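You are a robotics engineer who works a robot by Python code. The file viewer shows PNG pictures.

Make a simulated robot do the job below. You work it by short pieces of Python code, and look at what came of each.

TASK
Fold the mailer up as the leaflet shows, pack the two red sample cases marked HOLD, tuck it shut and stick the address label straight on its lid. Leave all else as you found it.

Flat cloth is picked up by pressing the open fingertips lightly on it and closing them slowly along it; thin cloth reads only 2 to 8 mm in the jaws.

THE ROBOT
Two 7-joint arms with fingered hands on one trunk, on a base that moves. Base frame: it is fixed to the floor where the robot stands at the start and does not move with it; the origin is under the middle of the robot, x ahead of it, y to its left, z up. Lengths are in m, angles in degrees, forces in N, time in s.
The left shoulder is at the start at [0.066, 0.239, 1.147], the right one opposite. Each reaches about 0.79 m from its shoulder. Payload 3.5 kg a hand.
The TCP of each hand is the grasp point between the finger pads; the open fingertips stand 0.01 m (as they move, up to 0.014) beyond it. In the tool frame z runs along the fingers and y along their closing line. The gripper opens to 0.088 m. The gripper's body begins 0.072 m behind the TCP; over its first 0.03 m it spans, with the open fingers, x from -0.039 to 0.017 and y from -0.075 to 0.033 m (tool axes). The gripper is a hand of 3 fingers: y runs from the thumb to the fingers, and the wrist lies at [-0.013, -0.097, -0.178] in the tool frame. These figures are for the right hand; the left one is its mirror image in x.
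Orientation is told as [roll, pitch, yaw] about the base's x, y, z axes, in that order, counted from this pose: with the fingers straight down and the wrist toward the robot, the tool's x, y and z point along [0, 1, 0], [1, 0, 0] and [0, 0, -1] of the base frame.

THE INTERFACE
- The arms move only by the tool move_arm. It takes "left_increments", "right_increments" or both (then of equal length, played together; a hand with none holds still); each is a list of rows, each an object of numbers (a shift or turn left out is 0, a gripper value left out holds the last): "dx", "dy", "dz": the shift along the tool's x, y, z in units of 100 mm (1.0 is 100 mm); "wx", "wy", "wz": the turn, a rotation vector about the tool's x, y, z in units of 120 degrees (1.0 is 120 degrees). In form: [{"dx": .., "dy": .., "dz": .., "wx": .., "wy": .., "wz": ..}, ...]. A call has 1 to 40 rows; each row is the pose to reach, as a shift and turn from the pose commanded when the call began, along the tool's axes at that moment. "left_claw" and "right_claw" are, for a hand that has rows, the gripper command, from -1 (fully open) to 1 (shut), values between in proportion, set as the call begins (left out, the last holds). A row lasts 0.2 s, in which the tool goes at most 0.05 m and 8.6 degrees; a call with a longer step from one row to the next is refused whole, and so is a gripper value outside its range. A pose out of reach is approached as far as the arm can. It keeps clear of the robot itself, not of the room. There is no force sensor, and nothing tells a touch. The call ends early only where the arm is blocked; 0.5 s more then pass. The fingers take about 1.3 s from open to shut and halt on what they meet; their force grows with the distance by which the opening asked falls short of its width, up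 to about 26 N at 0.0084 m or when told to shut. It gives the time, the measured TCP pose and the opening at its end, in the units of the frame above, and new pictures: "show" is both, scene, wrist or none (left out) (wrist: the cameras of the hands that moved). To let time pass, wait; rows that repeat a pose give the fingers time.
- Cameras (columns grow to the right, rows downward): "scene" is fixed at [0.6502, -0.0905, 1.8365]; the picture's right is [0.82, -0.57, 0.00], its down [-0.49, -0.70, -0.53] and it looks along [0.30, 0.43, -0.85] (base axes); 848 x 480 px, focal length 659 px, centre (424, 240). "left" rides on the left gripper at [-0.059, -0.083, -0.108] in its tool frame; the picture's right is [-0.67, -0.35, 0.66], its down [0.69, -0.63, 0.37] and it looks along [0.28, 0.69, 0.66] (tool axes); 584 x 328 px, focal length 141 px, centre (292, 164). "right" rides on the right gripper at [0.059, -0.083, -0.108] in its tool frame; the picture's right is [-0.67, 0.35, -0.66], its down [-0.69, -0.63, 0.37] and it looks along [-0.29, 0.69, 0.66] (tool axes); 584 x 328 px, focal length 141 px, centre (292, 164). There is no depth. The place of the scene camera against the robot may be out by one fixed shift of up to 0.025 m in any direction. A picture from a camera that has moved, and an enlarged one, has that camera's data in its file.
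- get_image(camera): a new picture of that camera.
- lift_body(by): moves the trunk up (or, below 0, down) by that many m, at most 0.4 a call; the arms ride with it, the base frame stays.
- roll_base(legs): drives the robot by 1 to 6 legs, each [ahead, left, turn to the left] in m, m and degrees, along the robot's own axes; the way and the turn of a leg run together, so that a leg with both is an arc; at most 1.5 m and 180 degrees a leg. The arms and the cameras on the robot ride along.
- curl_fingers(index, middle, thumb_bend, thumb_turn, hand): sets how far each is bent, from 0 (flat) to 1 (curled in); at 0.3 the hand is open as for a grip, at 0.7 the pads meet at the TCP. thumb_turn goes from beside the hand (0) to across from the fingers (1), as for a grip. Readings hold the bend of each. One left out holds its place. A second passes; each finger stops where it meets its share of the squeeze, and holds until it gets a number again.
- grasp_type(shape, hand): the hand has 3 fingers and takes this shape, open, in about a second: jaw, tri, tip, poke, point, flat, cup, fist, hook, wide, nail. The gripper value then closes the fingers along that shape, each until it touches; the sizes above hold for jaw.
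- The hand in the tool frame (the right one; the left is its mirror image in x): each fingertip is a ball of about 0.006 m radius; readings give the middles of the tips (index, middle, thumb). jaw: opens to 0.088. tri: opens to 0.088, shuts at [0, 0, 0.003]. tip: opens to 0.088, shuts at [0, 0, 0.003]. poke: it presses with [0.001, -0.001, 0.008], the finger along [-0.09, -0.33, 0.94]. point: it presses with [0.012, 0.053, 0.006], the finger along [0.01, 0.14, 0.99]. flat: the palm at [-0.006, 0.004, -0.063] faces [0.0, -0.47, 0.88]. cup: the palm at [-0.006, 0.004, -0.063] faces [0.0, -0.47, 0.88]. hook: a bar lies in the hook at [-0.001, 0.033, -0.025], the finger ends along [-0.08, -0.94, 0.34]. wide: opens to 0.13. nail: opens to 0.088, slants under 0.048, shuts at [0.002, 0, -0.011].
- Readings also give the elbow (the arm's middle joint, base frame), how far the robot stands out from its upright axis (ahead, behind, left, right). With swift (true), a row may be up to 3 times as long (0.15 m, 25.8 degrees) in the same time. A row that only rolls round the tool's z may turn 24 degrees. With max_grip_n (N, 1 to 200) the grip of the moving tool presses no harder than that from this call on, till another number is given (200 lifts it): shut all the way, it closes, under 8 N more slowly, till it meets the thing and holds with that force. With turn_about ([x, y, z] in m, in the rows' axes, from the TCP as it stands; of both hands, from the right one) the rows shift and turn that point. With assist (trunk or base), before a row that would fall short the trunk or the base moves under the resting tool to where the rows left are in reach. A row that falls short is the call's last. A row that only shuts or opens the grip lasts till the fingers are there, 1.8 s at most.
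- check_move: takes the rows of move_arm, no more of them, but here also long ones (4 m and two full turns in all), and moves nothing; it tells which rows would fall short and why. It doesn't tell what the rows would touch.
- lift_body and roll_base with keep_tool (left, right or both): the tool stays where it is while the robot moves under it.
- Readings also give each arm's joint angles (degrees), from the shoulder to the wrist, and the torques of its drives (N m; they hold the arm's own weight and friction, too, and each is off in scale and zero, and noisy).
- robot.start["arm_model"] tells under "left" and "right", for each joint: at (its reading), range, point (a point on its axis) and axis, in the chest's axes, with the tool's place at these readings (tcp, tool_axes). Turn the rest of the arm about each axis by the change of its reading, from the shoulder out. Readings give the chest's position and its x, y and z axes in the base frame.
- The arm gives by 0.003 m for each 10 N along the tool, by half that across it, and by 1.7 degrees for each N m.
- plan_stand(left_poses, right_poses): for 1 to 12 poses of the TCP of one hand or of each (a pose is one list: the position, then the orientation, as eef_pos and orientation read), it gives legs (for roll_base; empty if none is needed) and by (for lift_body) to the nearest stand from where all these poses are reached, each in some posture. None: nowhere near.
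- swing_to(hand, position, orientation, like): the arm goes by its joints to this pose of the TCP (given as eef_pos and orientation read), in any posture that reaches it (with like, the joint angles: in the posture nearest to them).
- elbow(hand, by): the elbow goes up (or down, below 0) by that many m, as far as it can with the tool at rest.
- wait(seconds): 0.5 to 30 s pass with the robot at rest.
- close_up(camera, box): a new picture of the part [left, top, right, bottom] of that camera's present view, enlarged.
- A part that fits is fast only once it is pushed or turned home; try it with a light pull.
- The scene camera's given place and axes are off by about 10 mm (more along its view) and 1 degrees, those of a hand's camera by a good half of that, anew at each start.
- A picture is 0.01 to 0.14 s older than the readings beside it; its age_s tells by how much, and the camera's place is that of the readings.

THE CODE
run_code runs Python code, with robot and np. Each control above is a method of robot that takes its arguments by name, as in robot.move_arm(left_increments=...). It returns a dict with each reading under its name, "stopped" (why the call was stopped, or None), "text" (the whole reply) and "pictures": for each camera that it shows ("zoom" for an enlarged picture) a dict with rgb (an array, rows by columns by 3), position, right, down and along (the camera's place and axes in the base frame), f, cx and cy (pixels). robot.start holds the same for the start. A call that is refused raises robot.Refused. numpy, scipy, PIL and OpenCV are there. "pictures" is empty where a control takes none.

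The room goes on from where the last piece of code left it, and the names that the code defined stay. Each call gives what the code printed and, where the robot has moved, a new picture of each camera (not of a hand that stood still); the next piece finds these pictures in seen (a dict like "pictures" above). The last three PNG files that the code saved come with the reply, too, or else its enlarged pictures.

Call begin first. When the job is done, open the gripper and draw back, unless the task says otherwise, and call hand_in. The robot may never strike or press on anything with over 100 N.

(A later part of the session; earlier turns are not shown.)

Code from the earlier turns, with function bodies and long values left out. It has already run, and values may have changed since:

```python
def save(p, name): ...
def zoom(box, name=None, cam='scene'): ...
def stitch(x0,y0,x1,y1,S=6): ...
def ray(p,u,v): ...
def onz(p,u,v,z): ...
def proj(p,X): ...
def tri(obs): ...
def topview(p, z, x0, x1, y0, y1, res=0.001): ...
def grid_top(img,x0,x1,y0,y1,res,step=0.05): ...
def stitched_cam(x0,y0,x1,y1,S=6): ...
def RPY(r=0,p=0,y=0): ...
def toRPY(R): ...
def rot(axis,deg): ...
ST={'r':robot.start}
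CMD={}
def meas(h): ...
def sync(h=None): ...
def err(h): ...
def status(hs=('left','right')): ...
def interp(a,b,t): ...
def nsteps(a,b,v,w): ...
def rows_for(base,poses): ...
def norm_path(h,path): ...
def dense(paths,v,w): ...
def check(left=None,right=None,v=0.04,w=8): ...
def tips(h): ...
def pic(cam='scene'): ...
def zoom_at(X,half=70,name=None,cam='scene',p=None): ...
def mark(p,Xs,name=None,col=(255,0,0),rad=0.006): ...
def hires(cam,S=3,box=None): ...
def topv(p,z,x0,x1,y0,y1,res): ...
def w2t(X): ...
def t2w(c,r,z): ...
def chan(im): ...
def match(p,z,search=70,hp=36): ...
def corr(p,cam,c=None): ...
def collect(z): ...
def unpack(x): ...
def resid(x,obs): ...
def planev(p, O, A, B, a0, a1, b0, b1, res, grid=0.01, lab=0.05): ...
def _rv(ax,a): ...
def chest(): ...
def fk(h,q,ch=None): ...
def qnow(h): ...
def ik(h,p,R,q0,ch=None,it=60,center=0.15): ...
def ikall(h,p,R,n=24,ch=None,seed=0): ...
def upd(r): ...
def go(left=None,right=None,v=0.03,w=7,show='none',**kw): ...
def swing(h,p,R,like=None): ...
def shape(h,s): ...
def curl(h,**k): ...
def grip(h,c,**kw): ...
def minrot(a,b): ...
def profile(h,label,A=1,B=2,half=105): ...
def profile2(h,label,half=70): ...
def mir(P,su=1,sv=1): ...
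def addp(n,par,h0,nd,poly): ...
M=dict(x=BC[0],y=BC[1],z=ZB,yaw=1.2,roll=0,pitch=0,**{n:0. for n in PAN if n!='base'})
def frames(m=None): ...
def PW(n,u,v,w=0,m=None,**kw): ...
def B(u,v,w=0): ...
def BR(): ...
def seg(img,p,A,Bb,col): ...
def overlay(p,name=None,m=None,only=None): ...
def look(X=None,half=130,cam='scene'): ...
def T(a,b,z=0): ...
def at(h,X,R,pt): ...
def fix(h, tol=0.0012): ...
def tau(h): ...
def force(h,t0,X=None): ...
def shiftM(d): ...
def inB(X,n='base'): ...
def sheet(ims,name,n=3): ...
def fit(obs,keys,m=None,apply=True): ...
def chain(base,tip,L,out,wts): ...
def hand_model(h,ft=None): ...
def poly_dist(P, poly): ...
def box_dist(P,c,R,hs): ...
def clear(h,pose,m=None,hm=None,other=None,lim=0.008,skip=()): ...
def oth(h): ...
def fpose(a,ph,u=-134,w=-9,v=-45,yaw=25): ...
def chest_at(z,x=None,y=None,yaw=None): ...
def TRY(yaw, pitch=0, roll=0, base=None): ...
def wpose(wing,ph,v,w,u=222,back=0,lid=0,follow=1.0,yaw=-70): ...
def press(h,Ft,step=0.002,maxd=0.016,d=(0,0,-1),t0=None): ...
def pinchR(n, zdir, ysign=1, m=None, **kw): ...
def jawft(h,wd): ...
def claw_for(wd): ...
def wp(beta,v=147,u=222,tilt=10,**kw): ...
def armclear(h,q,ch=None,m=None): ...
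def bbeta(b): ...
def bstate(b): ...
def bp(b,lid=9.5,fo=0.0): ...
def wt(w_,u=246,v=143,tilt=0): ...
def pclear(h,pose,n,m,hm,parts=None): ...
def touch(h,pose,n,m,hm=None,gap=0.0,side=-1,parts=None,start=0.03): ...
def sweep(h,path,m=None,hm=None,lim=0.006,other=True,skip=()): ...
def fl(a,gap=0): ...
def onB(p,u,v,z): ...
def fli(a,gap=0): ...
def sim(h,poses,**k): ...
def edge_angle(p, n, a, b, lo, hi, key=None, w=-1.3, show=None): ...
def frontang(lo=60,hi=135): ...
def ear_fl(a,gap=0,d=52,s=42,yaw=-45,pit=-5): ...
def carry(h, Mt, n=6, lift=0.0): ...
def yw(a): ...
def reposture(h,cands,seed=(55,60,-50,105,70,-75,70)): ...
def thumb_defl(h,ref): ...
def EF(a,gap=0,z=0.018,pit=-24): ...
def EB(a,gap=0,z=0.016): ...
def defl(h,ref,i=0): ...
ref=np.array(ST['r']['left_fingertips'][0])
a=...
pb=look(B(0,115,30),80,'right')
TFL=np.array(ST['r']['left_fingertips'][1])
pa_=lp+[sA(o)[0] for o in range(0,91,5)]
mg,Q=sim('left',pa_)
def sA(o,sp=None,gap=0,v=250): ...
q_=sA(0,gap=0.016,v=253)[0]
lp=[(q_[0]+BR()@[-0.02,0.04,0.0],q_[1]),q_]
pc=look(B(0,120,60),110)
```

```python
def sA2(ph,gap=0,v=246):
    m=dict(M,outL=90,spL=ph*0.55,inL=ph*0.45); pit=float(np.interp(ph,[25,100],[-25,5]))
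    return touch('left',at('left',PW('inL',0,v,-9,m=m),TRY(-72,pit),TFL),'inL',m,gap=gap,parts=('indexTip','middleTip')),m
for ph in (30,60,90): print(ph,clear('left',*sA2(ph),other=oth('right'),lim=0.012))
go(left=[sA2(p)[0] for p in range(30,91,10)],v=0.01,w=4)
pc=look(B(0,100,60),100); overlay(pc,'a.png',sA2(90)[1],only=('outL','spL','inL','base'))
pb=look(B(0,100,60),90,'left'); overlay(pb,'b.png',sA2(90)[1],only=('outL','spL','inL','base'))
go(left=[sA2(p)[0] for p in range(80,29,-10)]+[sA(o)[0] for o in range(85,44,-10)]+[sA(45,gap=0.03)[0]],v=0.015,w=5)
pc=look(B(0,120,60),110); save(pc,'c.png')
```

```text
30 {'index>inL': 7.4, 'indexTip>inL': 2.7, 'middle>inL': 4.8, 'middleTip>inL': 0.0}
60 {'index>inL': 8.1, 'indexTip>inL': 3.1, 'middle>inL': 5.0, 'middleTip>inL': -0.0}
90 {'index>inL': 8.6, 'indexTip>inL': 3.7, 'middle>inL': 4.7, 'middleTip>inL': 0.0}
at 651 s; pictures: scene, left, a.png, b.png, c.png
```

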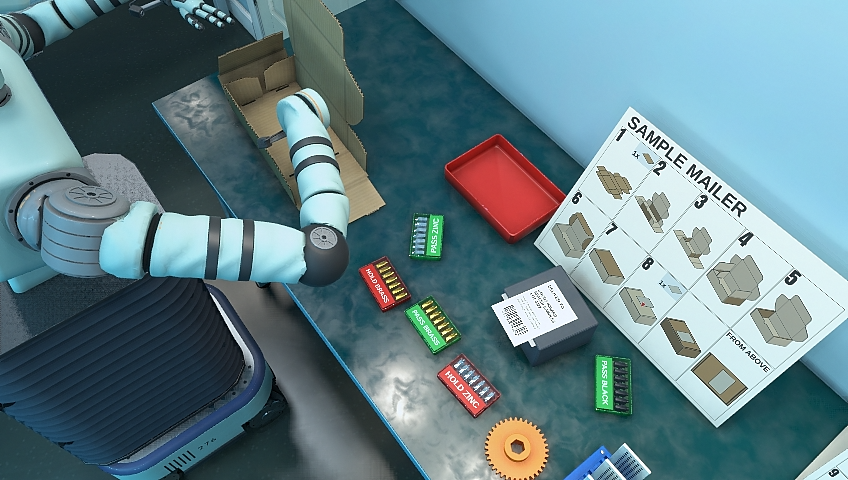

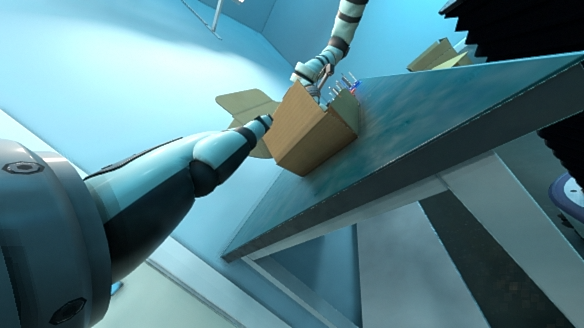

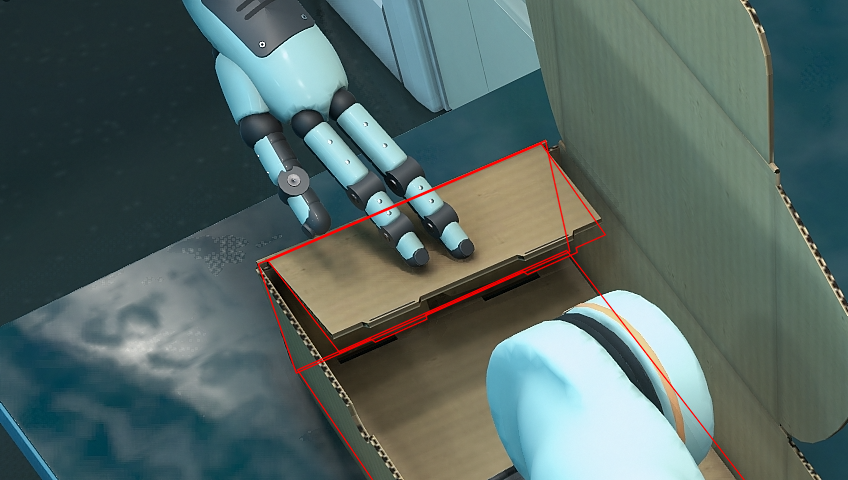

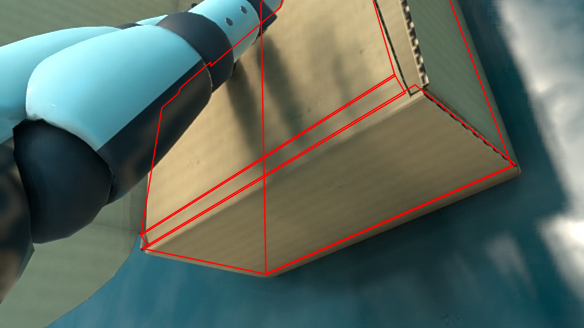

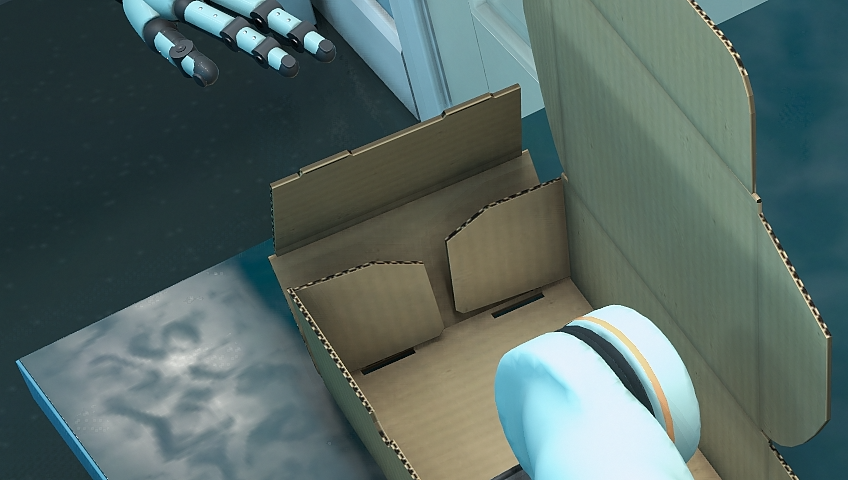

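```python
M.update(outL=60,spL=45,inL=10)
fit([(pc,'outL',(75.5,189.5),(528,150)),(pc,'outL',(-75.5,189.5),(269,257)),(pc,'inL',(68.5,267.7,-1.3),(519,86)),(pc,'inL',(-68.5,267.7,-1.3),(272,185)),(pc,'base',(-39.5,109.6),(388,361)),(pc,'base',(39.5,109.6),(517,304))],['outL','spL','x','y'])
shape('left','jaw')
def sB(h,ph,o=90,ri=50,zt=30,pmin=-50,uo=0,mx=0.088):
    s='L' if h=='left' else 'R'; sv=1 if h=='left' else -1
    sp=min(90,ph*0.8); m=dict(M,**{'out'+s:o,'sp'+s:sp,'in'+s:ph-sp})
    Fg=PW('in'+s,uo,sv*(196+ri),-8.6,m=m); Th=PW('out'+s,uo,sv*(116+zt),-8.6,m=m)
    d=(Fg-Th)@BR(); pit=-np.degrees(np.arctan2(d[2],-sv*d[1])); wd=min(mx,np.linalg.norm(d)-0.012)
    if pit<pmin: pit=pmin; wd=mx
    R=TRY(-90*sv,pit); pose=at(h,Fg,R,[0.002*sv,wd/2+0.006,0.003])
    return pose,m,wd,pit
for ph,o in ((55,62),(55,90),(75,90),(90,90),(110,90),(135,90),(160,90),(180,90)):
    po,m,wd,pit=sB('left',ph,o); print(ph,o,inB(po[0]),round(wd*1000),round(pit),clear('left',po,m,hm=hand_model('left',jawft('left',wd)),other=oth('right'),lim=0.008))
pa_=[sB('left',55,45)[0]]+[sB('left',p)[0] for p in range(55,181,10)]; sim('left',pa_); print(check(left=pa_)[:300])
```

```text
{'outL': 67.8, 'spL': 38.3, 'x': 0.9586, 'y': 0.7982} res mm [-0.6 -0.4  0.1  0.9  0.1 -1.  -0.1  1.   0.  -0.   0.4 -0.4]
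55 62 [ -2.  167.4  82.1] 88 -50 {'index>inL': 4.7, 'indexTip>inL': -0.4, 'middle>inL': 3.6, 'middleTip>inL': -0.4}
55 90 [ -2.  109.4  76.1] 88 -50 {'index>inL': 4.2, 'indexTip>inL': -0.4, 'middle>inL': 4.6, 'middleTip>inL': -0.4}
75 90 [-2.  96.2 64.8] 78 -48 {'thumbTip>feL': 7.6, 'thumbTip>beL': 6.6, 'thumb>outL': 3.4, 'thumbTip>outL': 0.3, 'index>inL': 4.1, 'indexTip>inL': -0.4, 'middle>inL': 4.7, 'middleTip>inL': -0.4}
90 90 [-2.  93.7 58.2] 71 -40 {'thumbTip>feL': 7.5, 'thumbTip>beL': 6.5, 'thumb>outL': 2.6, 'thumbTip>outL': 0.2, 'index>inL': 4.1, 'indexTip>inL': -0.4, 'middle>inL': 4.7, 'middleTip>inL': -0.4}
110 90 [-2.  93.2 48.8] 60 -28 {'thumbTip>feL': 7.3, 'thumbTip>beL': 6.4, 'thumb>outL': 1.9, 'thumbTip>outL': 0.1, 'index>inL': 4.0, 'indexTip>inL': -0.4, 'middle>inL': 4.7, 'middleTip>inL': -0.4}
135 90 [-2.  96.9 38.9] 45 -14 {'thumbTip>feL': 7.1, 'thumbTip>beL': 6.2, 'thumb>outL': 1.8, 'thumbTip>outL': -0.2, 'index>inL': 3.9, 'indexTip>inL': -0.4, 'middle>inL': 4.6, 'middleTip>inL': -0.4}
160 90 [ -2.  104.4  31.8] 27 1 {'thumb>feL': 7.9, 'thumbTip>feL': 6.8, 'thumb>beL': 7.2, 'thumbTip>beL': 6.0, 'thumb>outL': 0.6, 'thumbTip>outL': -0.4, 'thumb>spL': 3.7, 'index>inL': 3.7, 'indexTip>inL': -0.4, 'middle>inL': 4.5, 'middleTip>inL': -0.4}
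180 90 [ -2.  111.9  28.8] 11 16 {'index>feL': 4.5, 'indexTip>feL': 0.6, 'middleTip>feL': 6.6, 'thumb>feL': 0.8, 'thumbTip>feL': 6.6, 'middleTip>beL': 4.2, 'thumb>beL': 4.1, 'thumbTip>beL': 5.8, 'indexTip>outL': 7.5, 'middleTip>outL': 7.5, 'thumb>outL': -8.5, 'thumbTip>outL': -0.7, 'thumb>spL': -7.7, 'index>inL': 3.5, 'indexTip>inL': -0.4, 'middle>inL': 4.5, 'middleTip>inL': -0.4, 'thumb>inL': -1.3, 'thumbTip>inL': 7.2}
left worst margin 3 at pose 0 [  37.   39.   -1.   75.  161. -112.  -43.] end [  58.   42.  -36.   98.  113. -108.   -5.]
every row is in reach
left fingertips at the last pose, as now bent (base frame): [[0.958, 0.866, 0.823], [0.972, 0.862, 0.822], [0.967, 0.96, 0.845]]
at 655 s; pictures: scene
```

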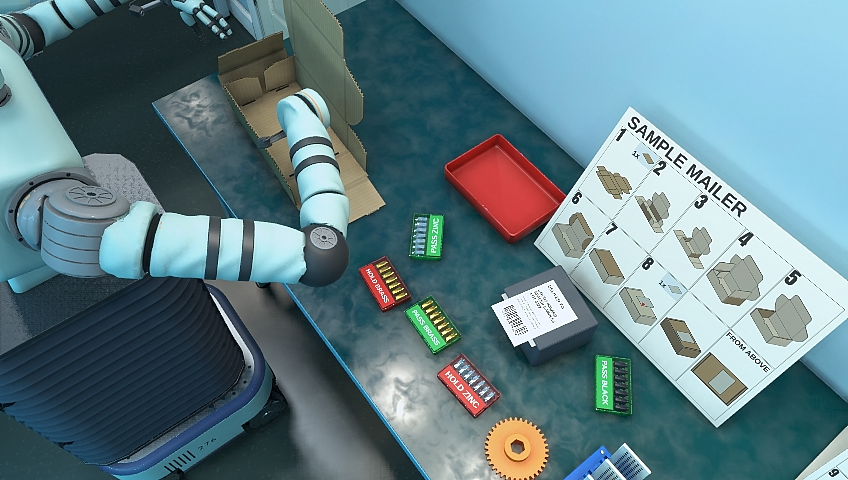

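```python
def SB(h,ph,o=90,**k): return sB(h,ph,o,zt=float(np.interp(ph,[130,180],[31,22.5])),pmin=-42,**k)
def stepB(h,ph,extra=0,**k):
    po,m,wd,pit=SB(h,ph,**k); go(**{h:po,h+'_claw':claw_for(wd-extra)},v=0.004,w=2.5,max_grip_n=26)
    print(ph,round(wd*1000),'w',ST['r'][h+'_grip_width'],'tips',inB(tips(h)).tolist(),'err',np.round(err(h)[0],1)); return m
q_=SB('left',48,55)[0]; lp=[(q_[0]+BR()@[-0.01,0.02,0.01],q_[1]),q_]
print(sweep('left',lp)); sim('left',lp)
go(left=lp[:1],v=0.02); fix('left'); go(left=lp[1:]+[SB('left',50,o)[0] for o in (65,75,85,90)]+[SB('left',p)[0] for p in (60,70,78)],v=0.01,w=4)
for ph in (88,98,108,118,127,135): m=stepB('left',ph)
pc=look(B(0,100,60),100); overlay(pc,'a.png',m,only=('outL','spL','inL','base'))
pb=look(B(0,90,40),110,'left'); overlay(pb,'b.png',m,only=('outL','spL','inL','base'))
pb=look(B(0,90,30),90,'right'); overlay(pb,'c.png',m,only=('outL','spL','inL','base'))
```

```text
{}
left worst margin 5 at pose 0 [  37.   47.   -4.   82.  159. -107.  -40.] end [  38.   42.   -4.   81.  155. -107.  -40.]
88 72 w 0.0765 tips [[-8.4, 62.1, 81.0], [5.8, 59.3, 83.2], [-3.1, 120.8, 30.5]] err [-1.1  0.9 -1.2]
98 67 w 0.0762 tips [[-6.9, 58.1, 73.9], [8.4, 59.4, 74.5], [-1.1, 123.2, 29.9]] err [ 0.6  2.5 -0.9]
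108 61 w 0.0762 tips [[-6.1, 56.6, 64.1], [9.2, 57.9, 64.8], [-0.6, 126.0, 27.3]] err [ 1.3  2.9 -1.9]
118 55 w 0.0762 tips [[-7.2, 54.3, 55.7], [8.1, 55.6, 56.5], [-1.6, 127.2, 26.2]] err [ 0.2  1.3 -1.8]
127 50 w 0.0762 tips [[-5.7, 55.7, 48.6], [9.6, 56.9, 49.5], [-0.1, 131.0, 25.9]] err [ 1.7  2.2 -1.6]
135 45 w 0.0762 tips [[-6.8, 56.2, 41.9], [8.5, 57.2, 42.9], [-1.0, 132.7, 23.9]] err [ 0.6  1.4 -2.3]
at 673 s; pictures: scene, left, a.png, b.png, c.png
```

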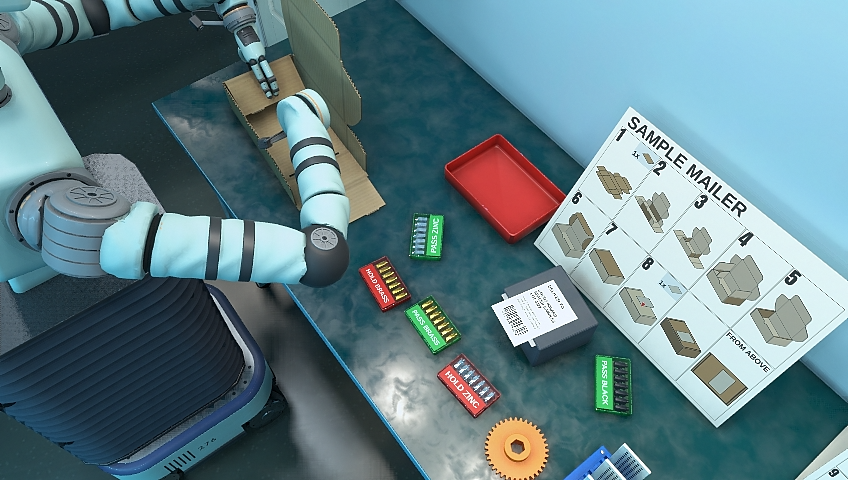

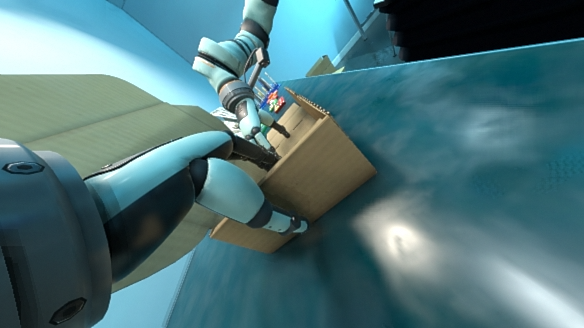

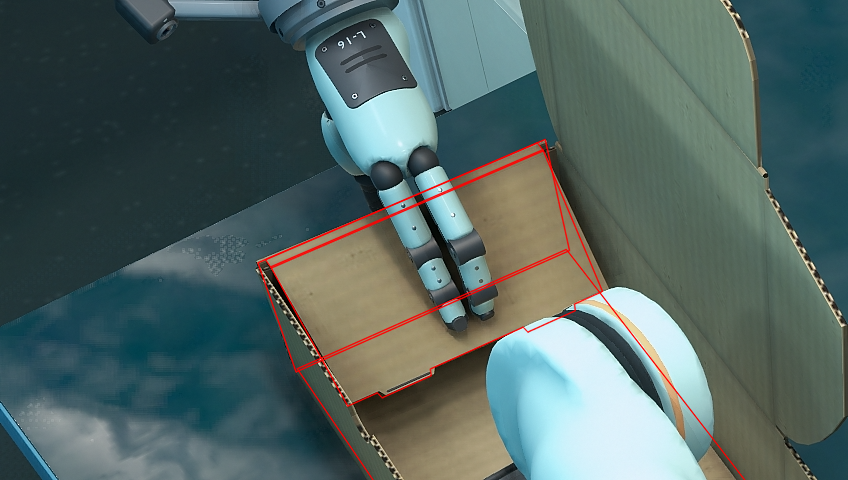

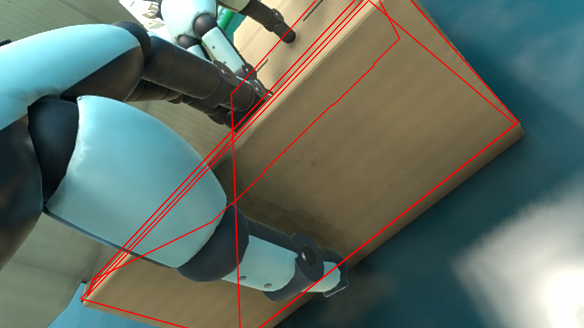

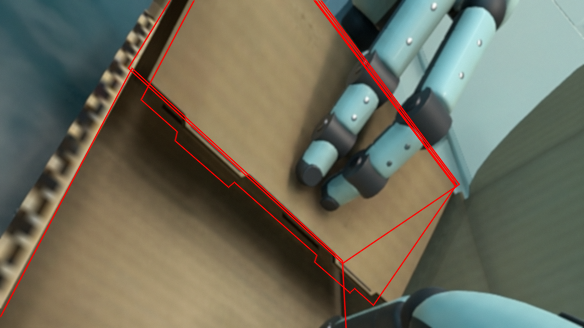

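```python
print(ST['r']['left_bend'])
def bend_for(wd): return float(0.3+(0.088-wd)*4.7)
b=bend_for(0.055); curl('left',index=b,middle=b,thumb_bend=b)
print(b,ST['r']['left_bend'],ST['r']['left_grip_width'],ST['r']['left_fingertips'],inB(tips('left')).tolist())
upd(robot.wait(seconds=1)); print(ST['r']['left_bend'],inB(tips('left')).tolist())
pc=look(B(0,100,60),100); overlay(pc,'a.png',m,only=('outL','spL','inL','base'))
pb=look(B(0,90,30),90,'right'); overlay(pb,'c.png',m,only=('outL','spL','inL','base'))
```

```text
[0.35, 0.37, 0.37, 0.99]
0.45509999999999995 [0.3, 0.34, 0.45, 0.99] 0.0685 [[-0.0058, 0.0488, 0.002], [0.0083, 0.045, 0.0038], [-0.0009, -0.0343, 0.0031]] [[-6.3, 51.6, 47.5], [7.8, 54.8, 44.9], [-1.2, 131.9, 26.2]]
[0.3, 0.33, 0.46, 0.99] [[-6.5, 51.3, 47.6], [7.8, 53.3, 47.3], [-0.9, 131.7, 26.4]]
at 680 s; pictures: scene, left, a.png, c.png
```

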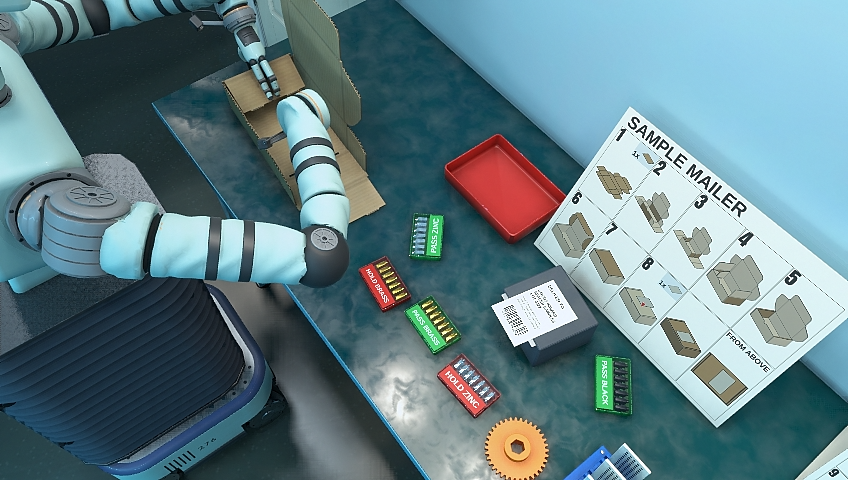

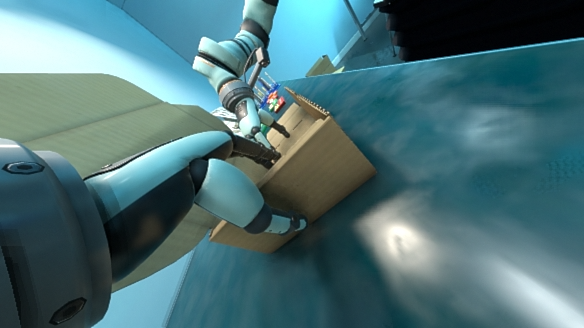

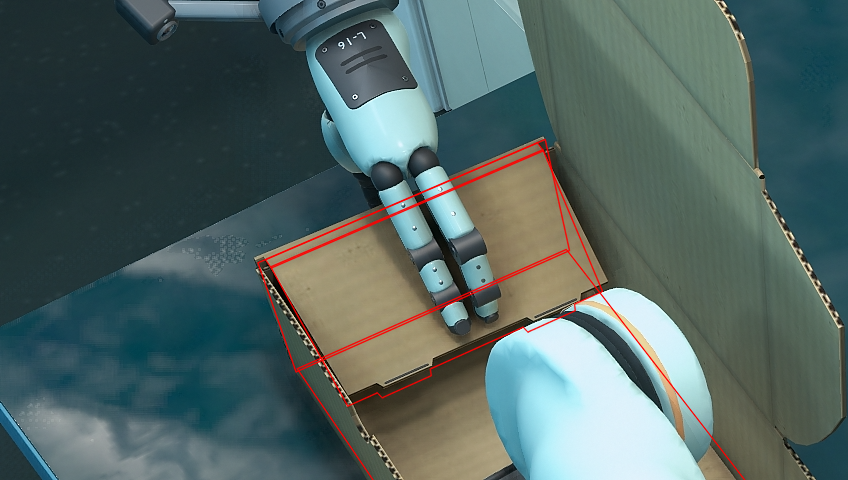

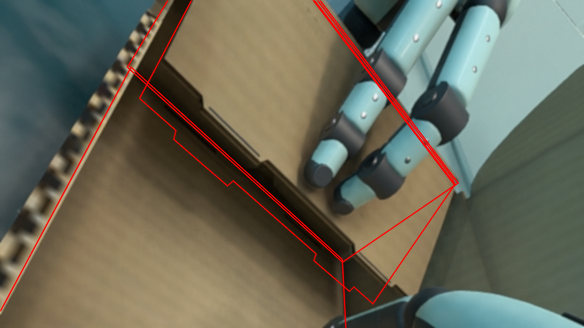

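```python
go(left=(CMD['left'][0]+BR()@[0,0.002,-0.002],None),left_claw=1.0,max_grip_n=8,v=0.004)
for k in range(3):
    print(ST['r']['left_bend'],ST['r']['left_grip_width'],ST['r']['left_fingertips'],inB(tips('left')).tolist(),np.round(err('left')[0],1))
    upd(robot.wait(seconds=1))
pc=look(B(0,100,60),100); overlay(pc,'a.png',m,only=('outL','spL','inL','base'))
pb=look(B(0,90,30),90,'right'); overlay(pb,'c.png',m,only=('outL','spL','inL','base'))
```

```text
[0.35, 0.34, 0.58, 1.0] 0.0515 [[-0.0047, 0.0446, 0.0034], [0.0089, 0.0463, 0.0028], [0.0005, -0.0202, 0.0029]] [[-7.0, 57.5, 42.6], [6.6, 55.9, 43.7], [-1.6, 120.4, 27.4]] [-0.1  2.6 -1.9]
[0.39, 0.37, 0.51, 1.0] 0.0494 [[-0.005, 0.0397, 0.0043], [0.0087, 0.0427, 0.0036], [0.0, -0.0187, 0.002]] [[-6.1, 64.7, 39.3], [7.6, 62.0, 40.7], [-1.1, 121.9, 27.3]] [ 1.1  5.3 -3.2]
[0.39, 0.37, 0.49, 1.0] 0.0487 [[-0.005, 0.0397, 0.0043], [0.0087, 0.0427, 0.0036], [-0.0003, -0.0177, 0.0032]] [[-6.2, 64.9, 39.6], [7.4, 62.2, 41.0], [-1.5, 120.9, 26.7]] [ 1.   5.5 -2.9]
at 689 s; pictures: scene, left, a.png, c.png
```

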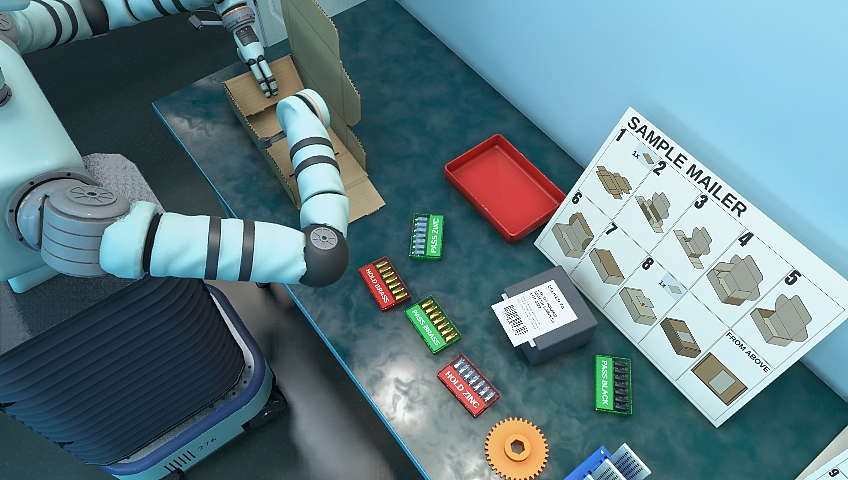

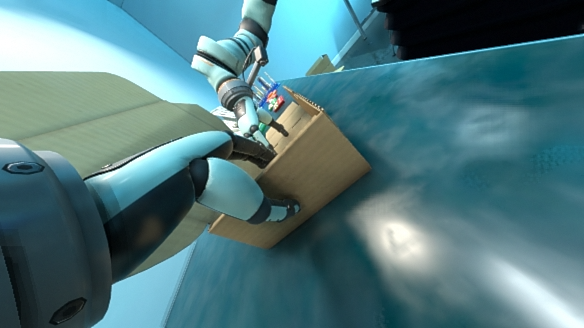

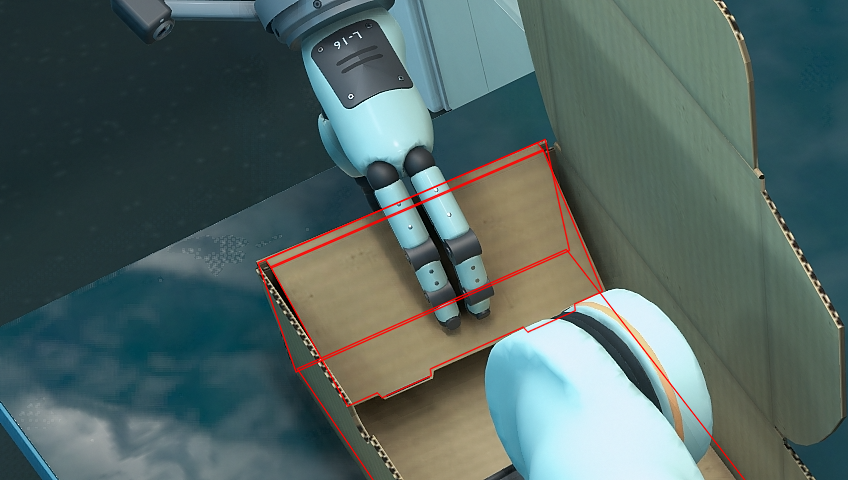

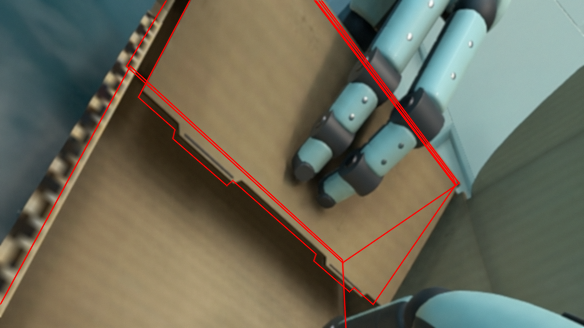

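```python
go(left=(CMD['left'][0]+BR()@[0,0.004,-0.002],None),v=0.004)
def rep(h): print(ST['r'][h+'_bend'],ST['r'][h+'_grip_width'],inB(tips(h)).tolist(),np.round(err(h)[0],1))
rep('left')
curl('left',index=0.55,middle=0.55); rep('left')
upd(robot.wait(seconds=1)); rep('left')
m=SB('left',155)[1]
pc=look(B(0,100,60),100); overlay(pc,'a.png',m,only=('outL','spL','inL','base'))
pb=look(B(0,90,30),90,'right'); overlay(pb,'c.png',m,only=('outL','spL','inL','base'))
```

```text
[0.39, 0.37, 0.62, 1.0] 0.048 [[-7.2, 65.9, 39.6], [7.4, 63.9, 40.2], [-1.3, 120.4, 28.0]] [ 0.9  3.2 -1.6]
[0.42, 0.45, 0.61, 1.0] 0.0367 [[-6.8, 69.9, 38.0], [8.6, 72.2, 38.8], [-1.1, 120.3, 27.8]] [ 1.1  3.1 -1.8]
[0.42, 0.45, 0.61, 1.0] 0.0358 [[-7.7, 71.1, 37.4], [8.6, 72.1, 38.8], [-1.1, 120.2, 27.8]] [ 1.1  3.  -1.8]
at 696 s; pictures: scene, left, a.png, c.png
```

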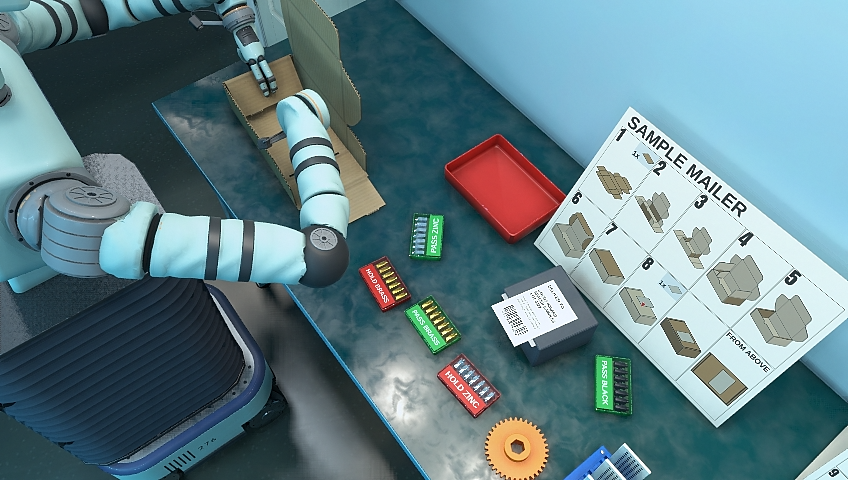

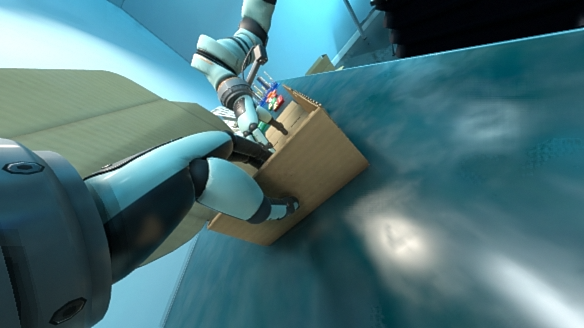

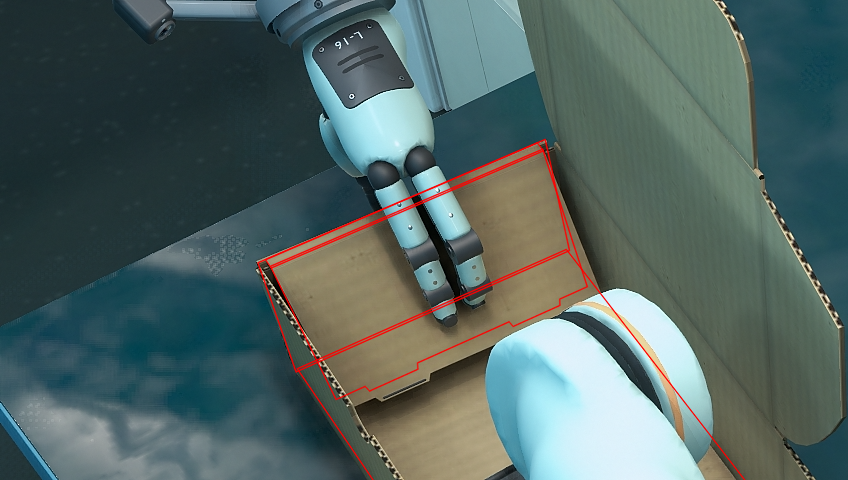

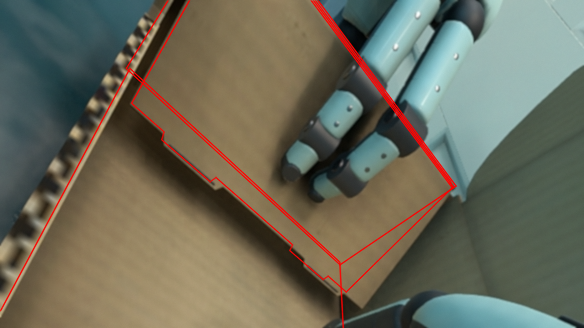

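```python
pa=look(B(-72,105,60),32); save(pa,'a.png')
pb=look(B(-72,108,65),35,'left'); save(pb,'b.png')
pc=look(B(70,100,55),32); save(pc,'c.png')
print(ST['r']['left_joint torques'],ST['r']['left_fingertips'])
```

```text
[11.6, 3.96, 3.64, 2.97, 0.41, 0.78, 0.0] [[-0.0066, 0.0349, 0.0043], [0.0097, 0.0342, 0.0027], [-0.0001, -0.0151, 0.0018]]
at 700 s; pictures: a.png, b.png, c.png
```

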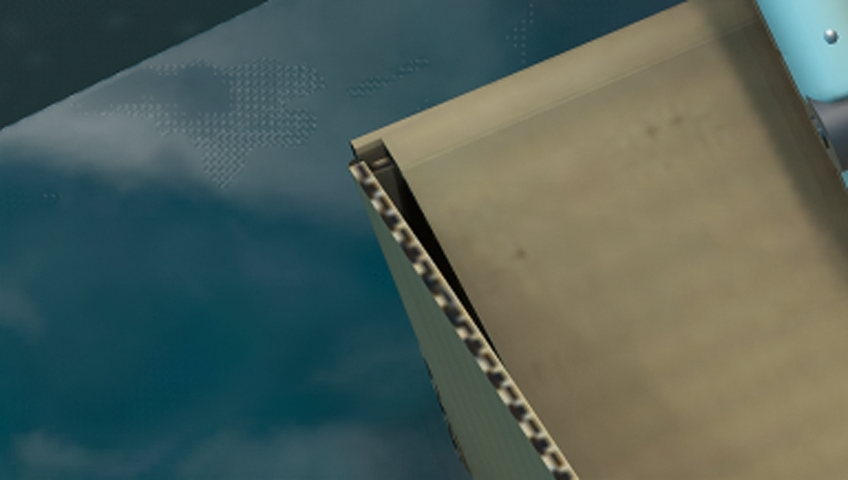

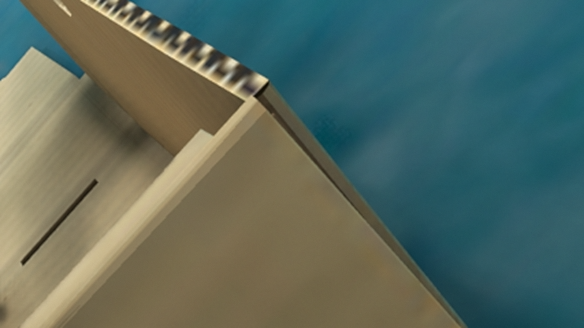

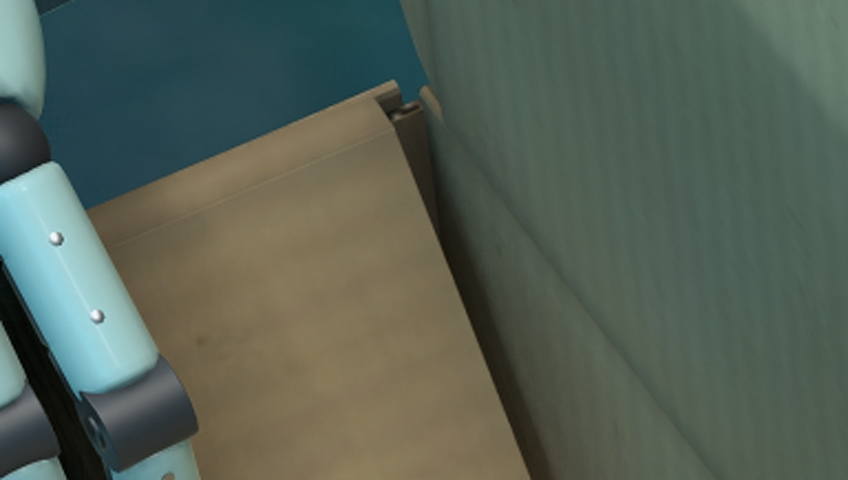

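```python
curl('left',index=0.62,middle=0.62); rep('left')
curl('left',index=0.62,middle=0.62); rep('left')
m=SB('left',160)[1]
pc=look(B(0,100,60),100); overlay(pc,'a.png',m,only=('outL','spL','inL','base'))
pb=look(B(0,90,30),90,'right'); overlay(pb,'c.png',m,only=('outL','spL','inL','base'))
```

```text
[0.47, 0.48, 0.61, 1.0] 0.0301 [[-7.0, 75.9, 36.4], [8.2, 75.8, 35.8], [-1.8, 120.4, 27.8]] [ 1.3  3.4 -1.8]
[0.51, 0.5, 0.6, 1.0] 0.0272 [[-5.4, 79.6, 35.6], [7.5, 78.9, 35.8], [-1.8, 120.3, 27.6]] [ 1.3  3.3 -2.1]
at 706 s; pictures: scene, left, a.png, c.png
```

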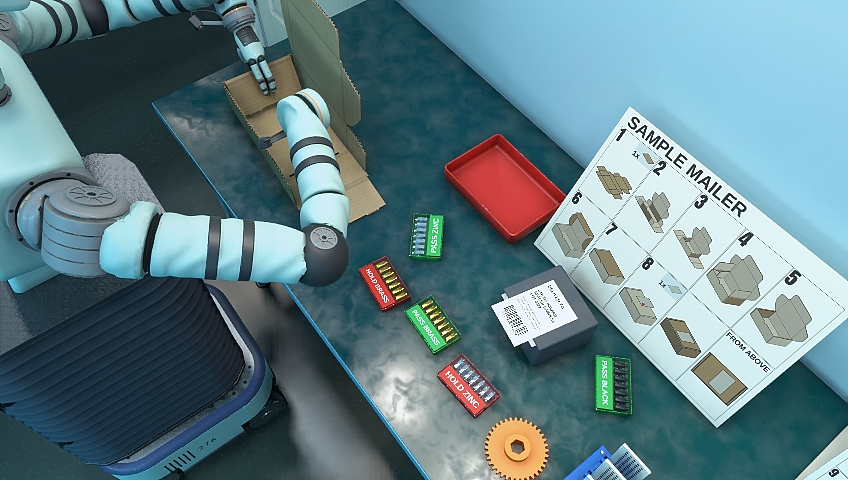

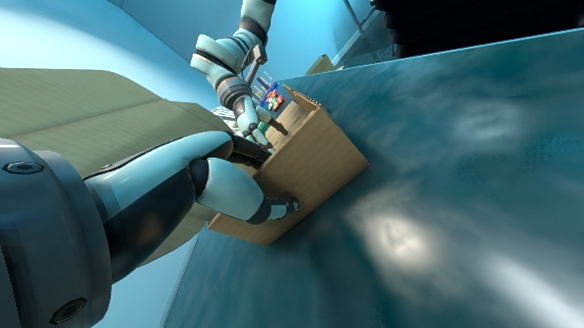

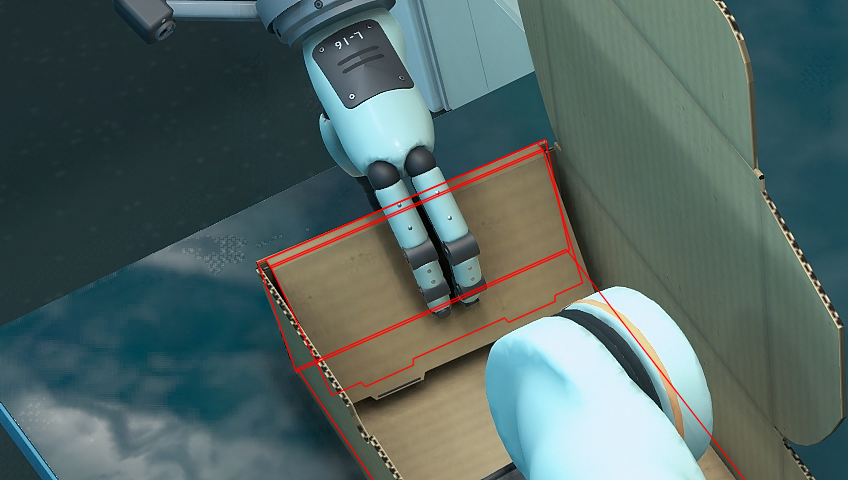

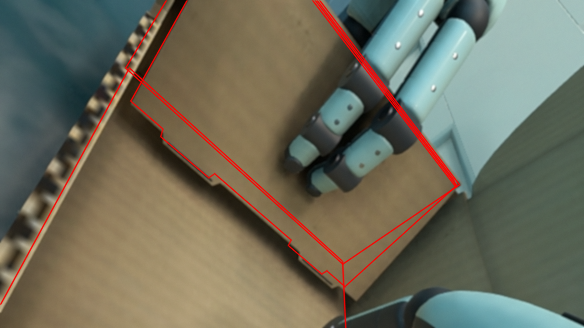

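```python
start=CMD['left']; end=(B(-2,108,27),TRY(-90,-4))
for s in (0.33,0.66,1.0):
    go(left=interp(start,end,s),v=0.003,w=2); rep('left')
    curl('left',index=0.7,middle=0.7,thumb_bend=0.7); rep('left')
m=SB('left',170)[1]
pc=look(B(0,100,40),90); overlay(pc,'a.png',m,only=('outL','spL','inL','base'))
pb=look(B(0,100,20),80,'right'); overlay(pb,'c.png',m,only=('outL','spL','inL','base'))
```

```text
[0.51, 0.51, 0.61, 1.0] 0.026 [[-6.8, 80.0, 31.9], [7.2, 79.1, 32.5], [-1.8, 119.9, 27.3]] [ 0.9  2.  -1.4]
[0.51, 0.51, 0.65, 1.0] 0.0257 [[-7.8, 80.5, 30.9], [8.0, 80.7, 30.8], [-0.2, 120.2, 25.3]] [ 0.6  1.6 -1. ]
[0.51, 0.51, 0.66, 1.0] 0.0248 [[-7.9, 81.1, 28.0], [7.9, 81.3, 27.9], [-0.5, 119.6, 24.4]] [0.4 0.4 0.2]
[0.55, 0.54, 0.69, 1.0] 0.019 [[-6.8, 87.2, 27.5], [7.6, 87.2, 27.1], [0.0, 121.2, 22.8]] [ 0.8  3.1 -1.4]
[0.55, 0.54, 0.69, 1.0] 0.019 [[-7.0, 88.0, 26.1], [8.9, 87.5, 24.6], [-0.0, 121.0, 23.7]] [0.5 2.2 1.2]
[0.55, 0.54, 0.69, 1.0] 0.0192 [[-7.2, 88.0, 26.2], [8.7, 87.5, 24.7], [2.1, 121.1, 23.6]] [0.3 2.2 1.2]
at 717 s; pictures: scene, left, a.png, c.png
```

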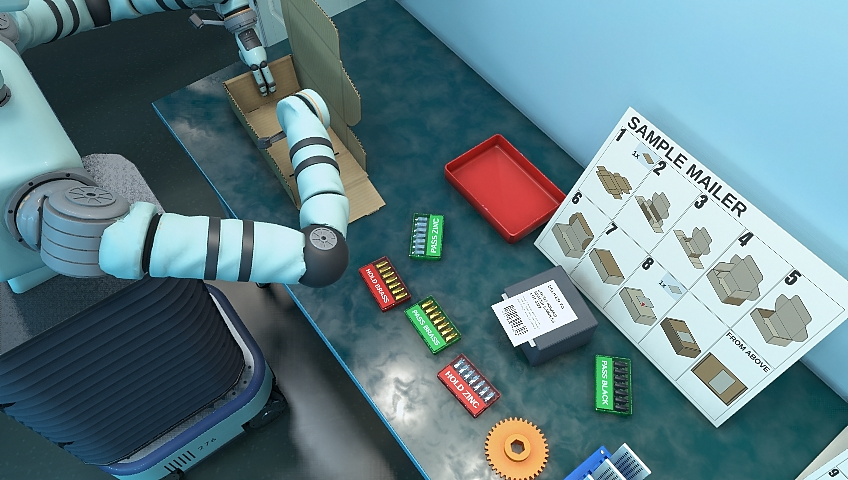

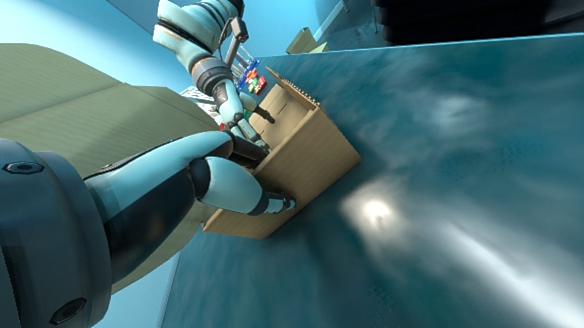

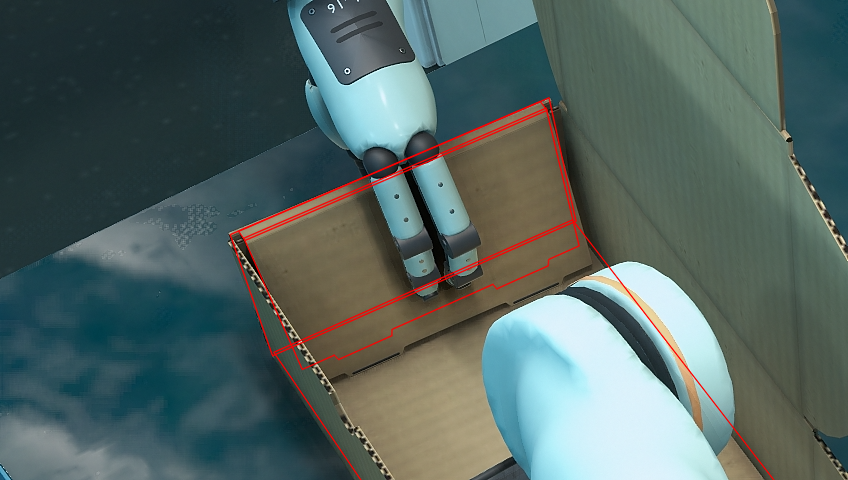

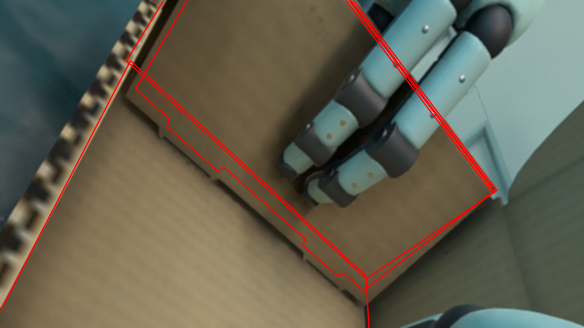

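```python
go(left=(None,None),max_grip_n=20)
for k in range(4):
    curl('left',index=0.72,middle=0.72); rep('left')
m=SB('left',180)[1]
pc=look(B(0,100,30),70); save(pc,'a.png')
pb=look(B(0,105,10),55,'right'); save(pb,'c.png'); overlay(pb,'b.png',m,only=('inL','base'))
```

```text
[0.55, 0.55, 0.69, 1.0] 0.0184 [[-7.9, 88.9, 25.6], [7.8, 87.7, 25.3], [1.3, 121.4, 24.2]] [-0.2  1.4  2.3]
[0.56, 0.56, 0.69, 1.0] 0.0171 [[-7.8, 89.8, 25.3], [7.4, 88.7, 25.0], [1.9, 121.3, 23.9]] [-0.1  1.5  2.4]
[0.56, 0.56, 0.69, 1.0] 0.0171 [[-8.6, 90.0, 24.8], [7.4, 89.6, 24.9], [1.8, 121.1, 23.9]] [-0.2  1.3  2.4]
[0.56, 0.57, 0.68, 1.0] 0.0171 [[-8.2, 90.3, 25.2], [7.3, 89.9, 25.0], [2.2, 120.8, 23.9]] [0.2 1.  2.4]
at 726 s; pictures: scene, a.png, c.png, b.png
```

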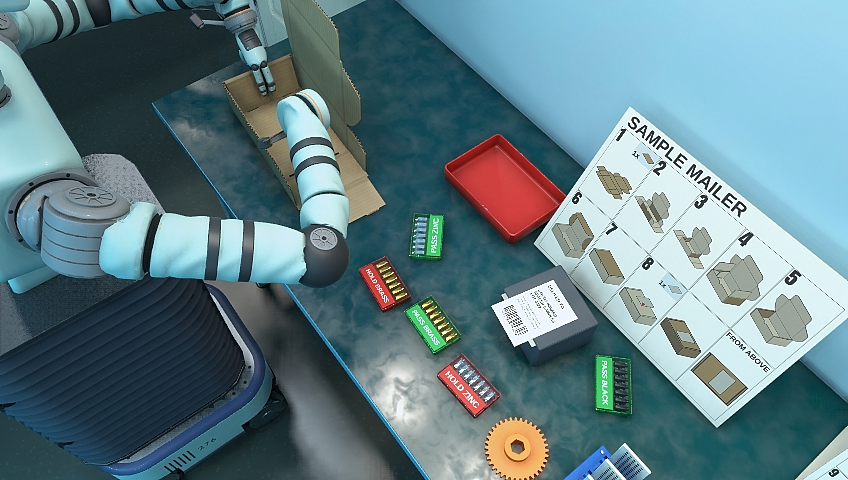

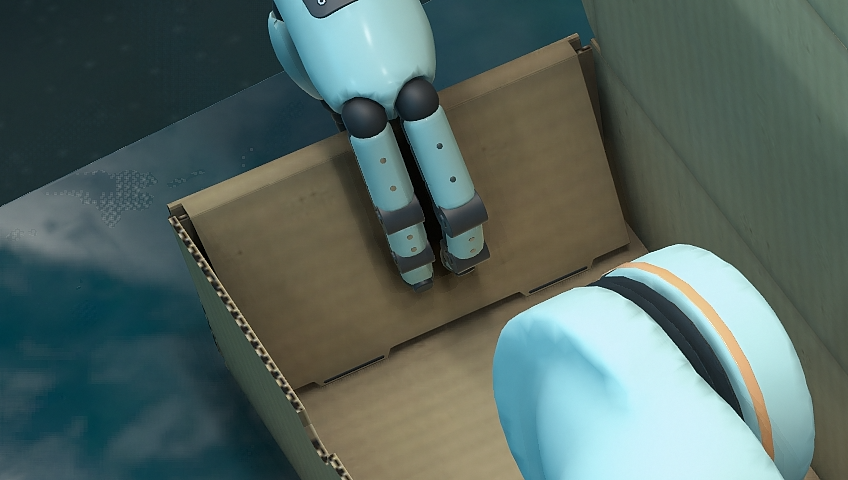

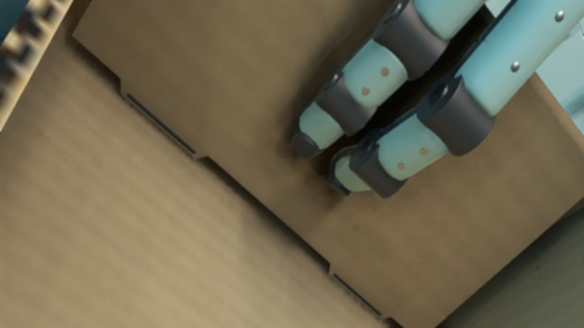

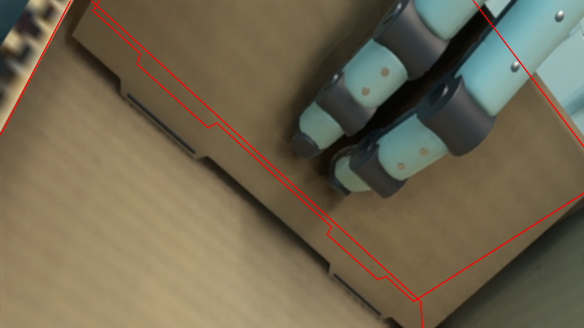

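```python
print(onB(pb,160,131,0),onB(pb,355,297,0))
go(left=(CMD['left'][0]+[0,0,0.005],None),v=0.002); rep('left')
for k in range(3):
    curl('left',index=0.72,middle=0.72); rep('left')
pc=look(B(0,100,30),70); save(pc,'a.png')
pb=look(B(0,105,10),55,'right'); overlay(pb,'b.png',m,only=('inL','base'))
```

```text
[-40.7  86.9   0. ] [38.3 87.3  0. ]
[0.56, 0.56, 0.68, 1.0] 0.0168 [[-7.1, 92.4, 25.0], [8.5, 92.1, 24.7], [1.7, 122.6, 24.8]] [ 1.4  3.1 -2.8]
[0.56, 0.56, 0.7, 1.0] 0.0166 [[-7.5, 90.6, 24.8], [8.3, 89.4, 23.5], [0.9, 120.6, 24.5]] [-0.2  1.7 -3. ]
[0.56, 0.56, 0.69, 1.0] 0.0167 [[-7.7, 90.5, 25.5], [7.0, 90.0, 25.1], [2.0, 120.7, 24.6]] [-0.   1.2 -2.8]
[0.57, 0.57, 0.68, 1.0] 0.0162 [[-6.8, 91.1, 25.9], [8.4, 90.1, 25.3], [2.3, 121.3, 25.6]] [ 0.9  0.4 -1.3]
at 736 s; pictures: scene, a.png, b.png
```

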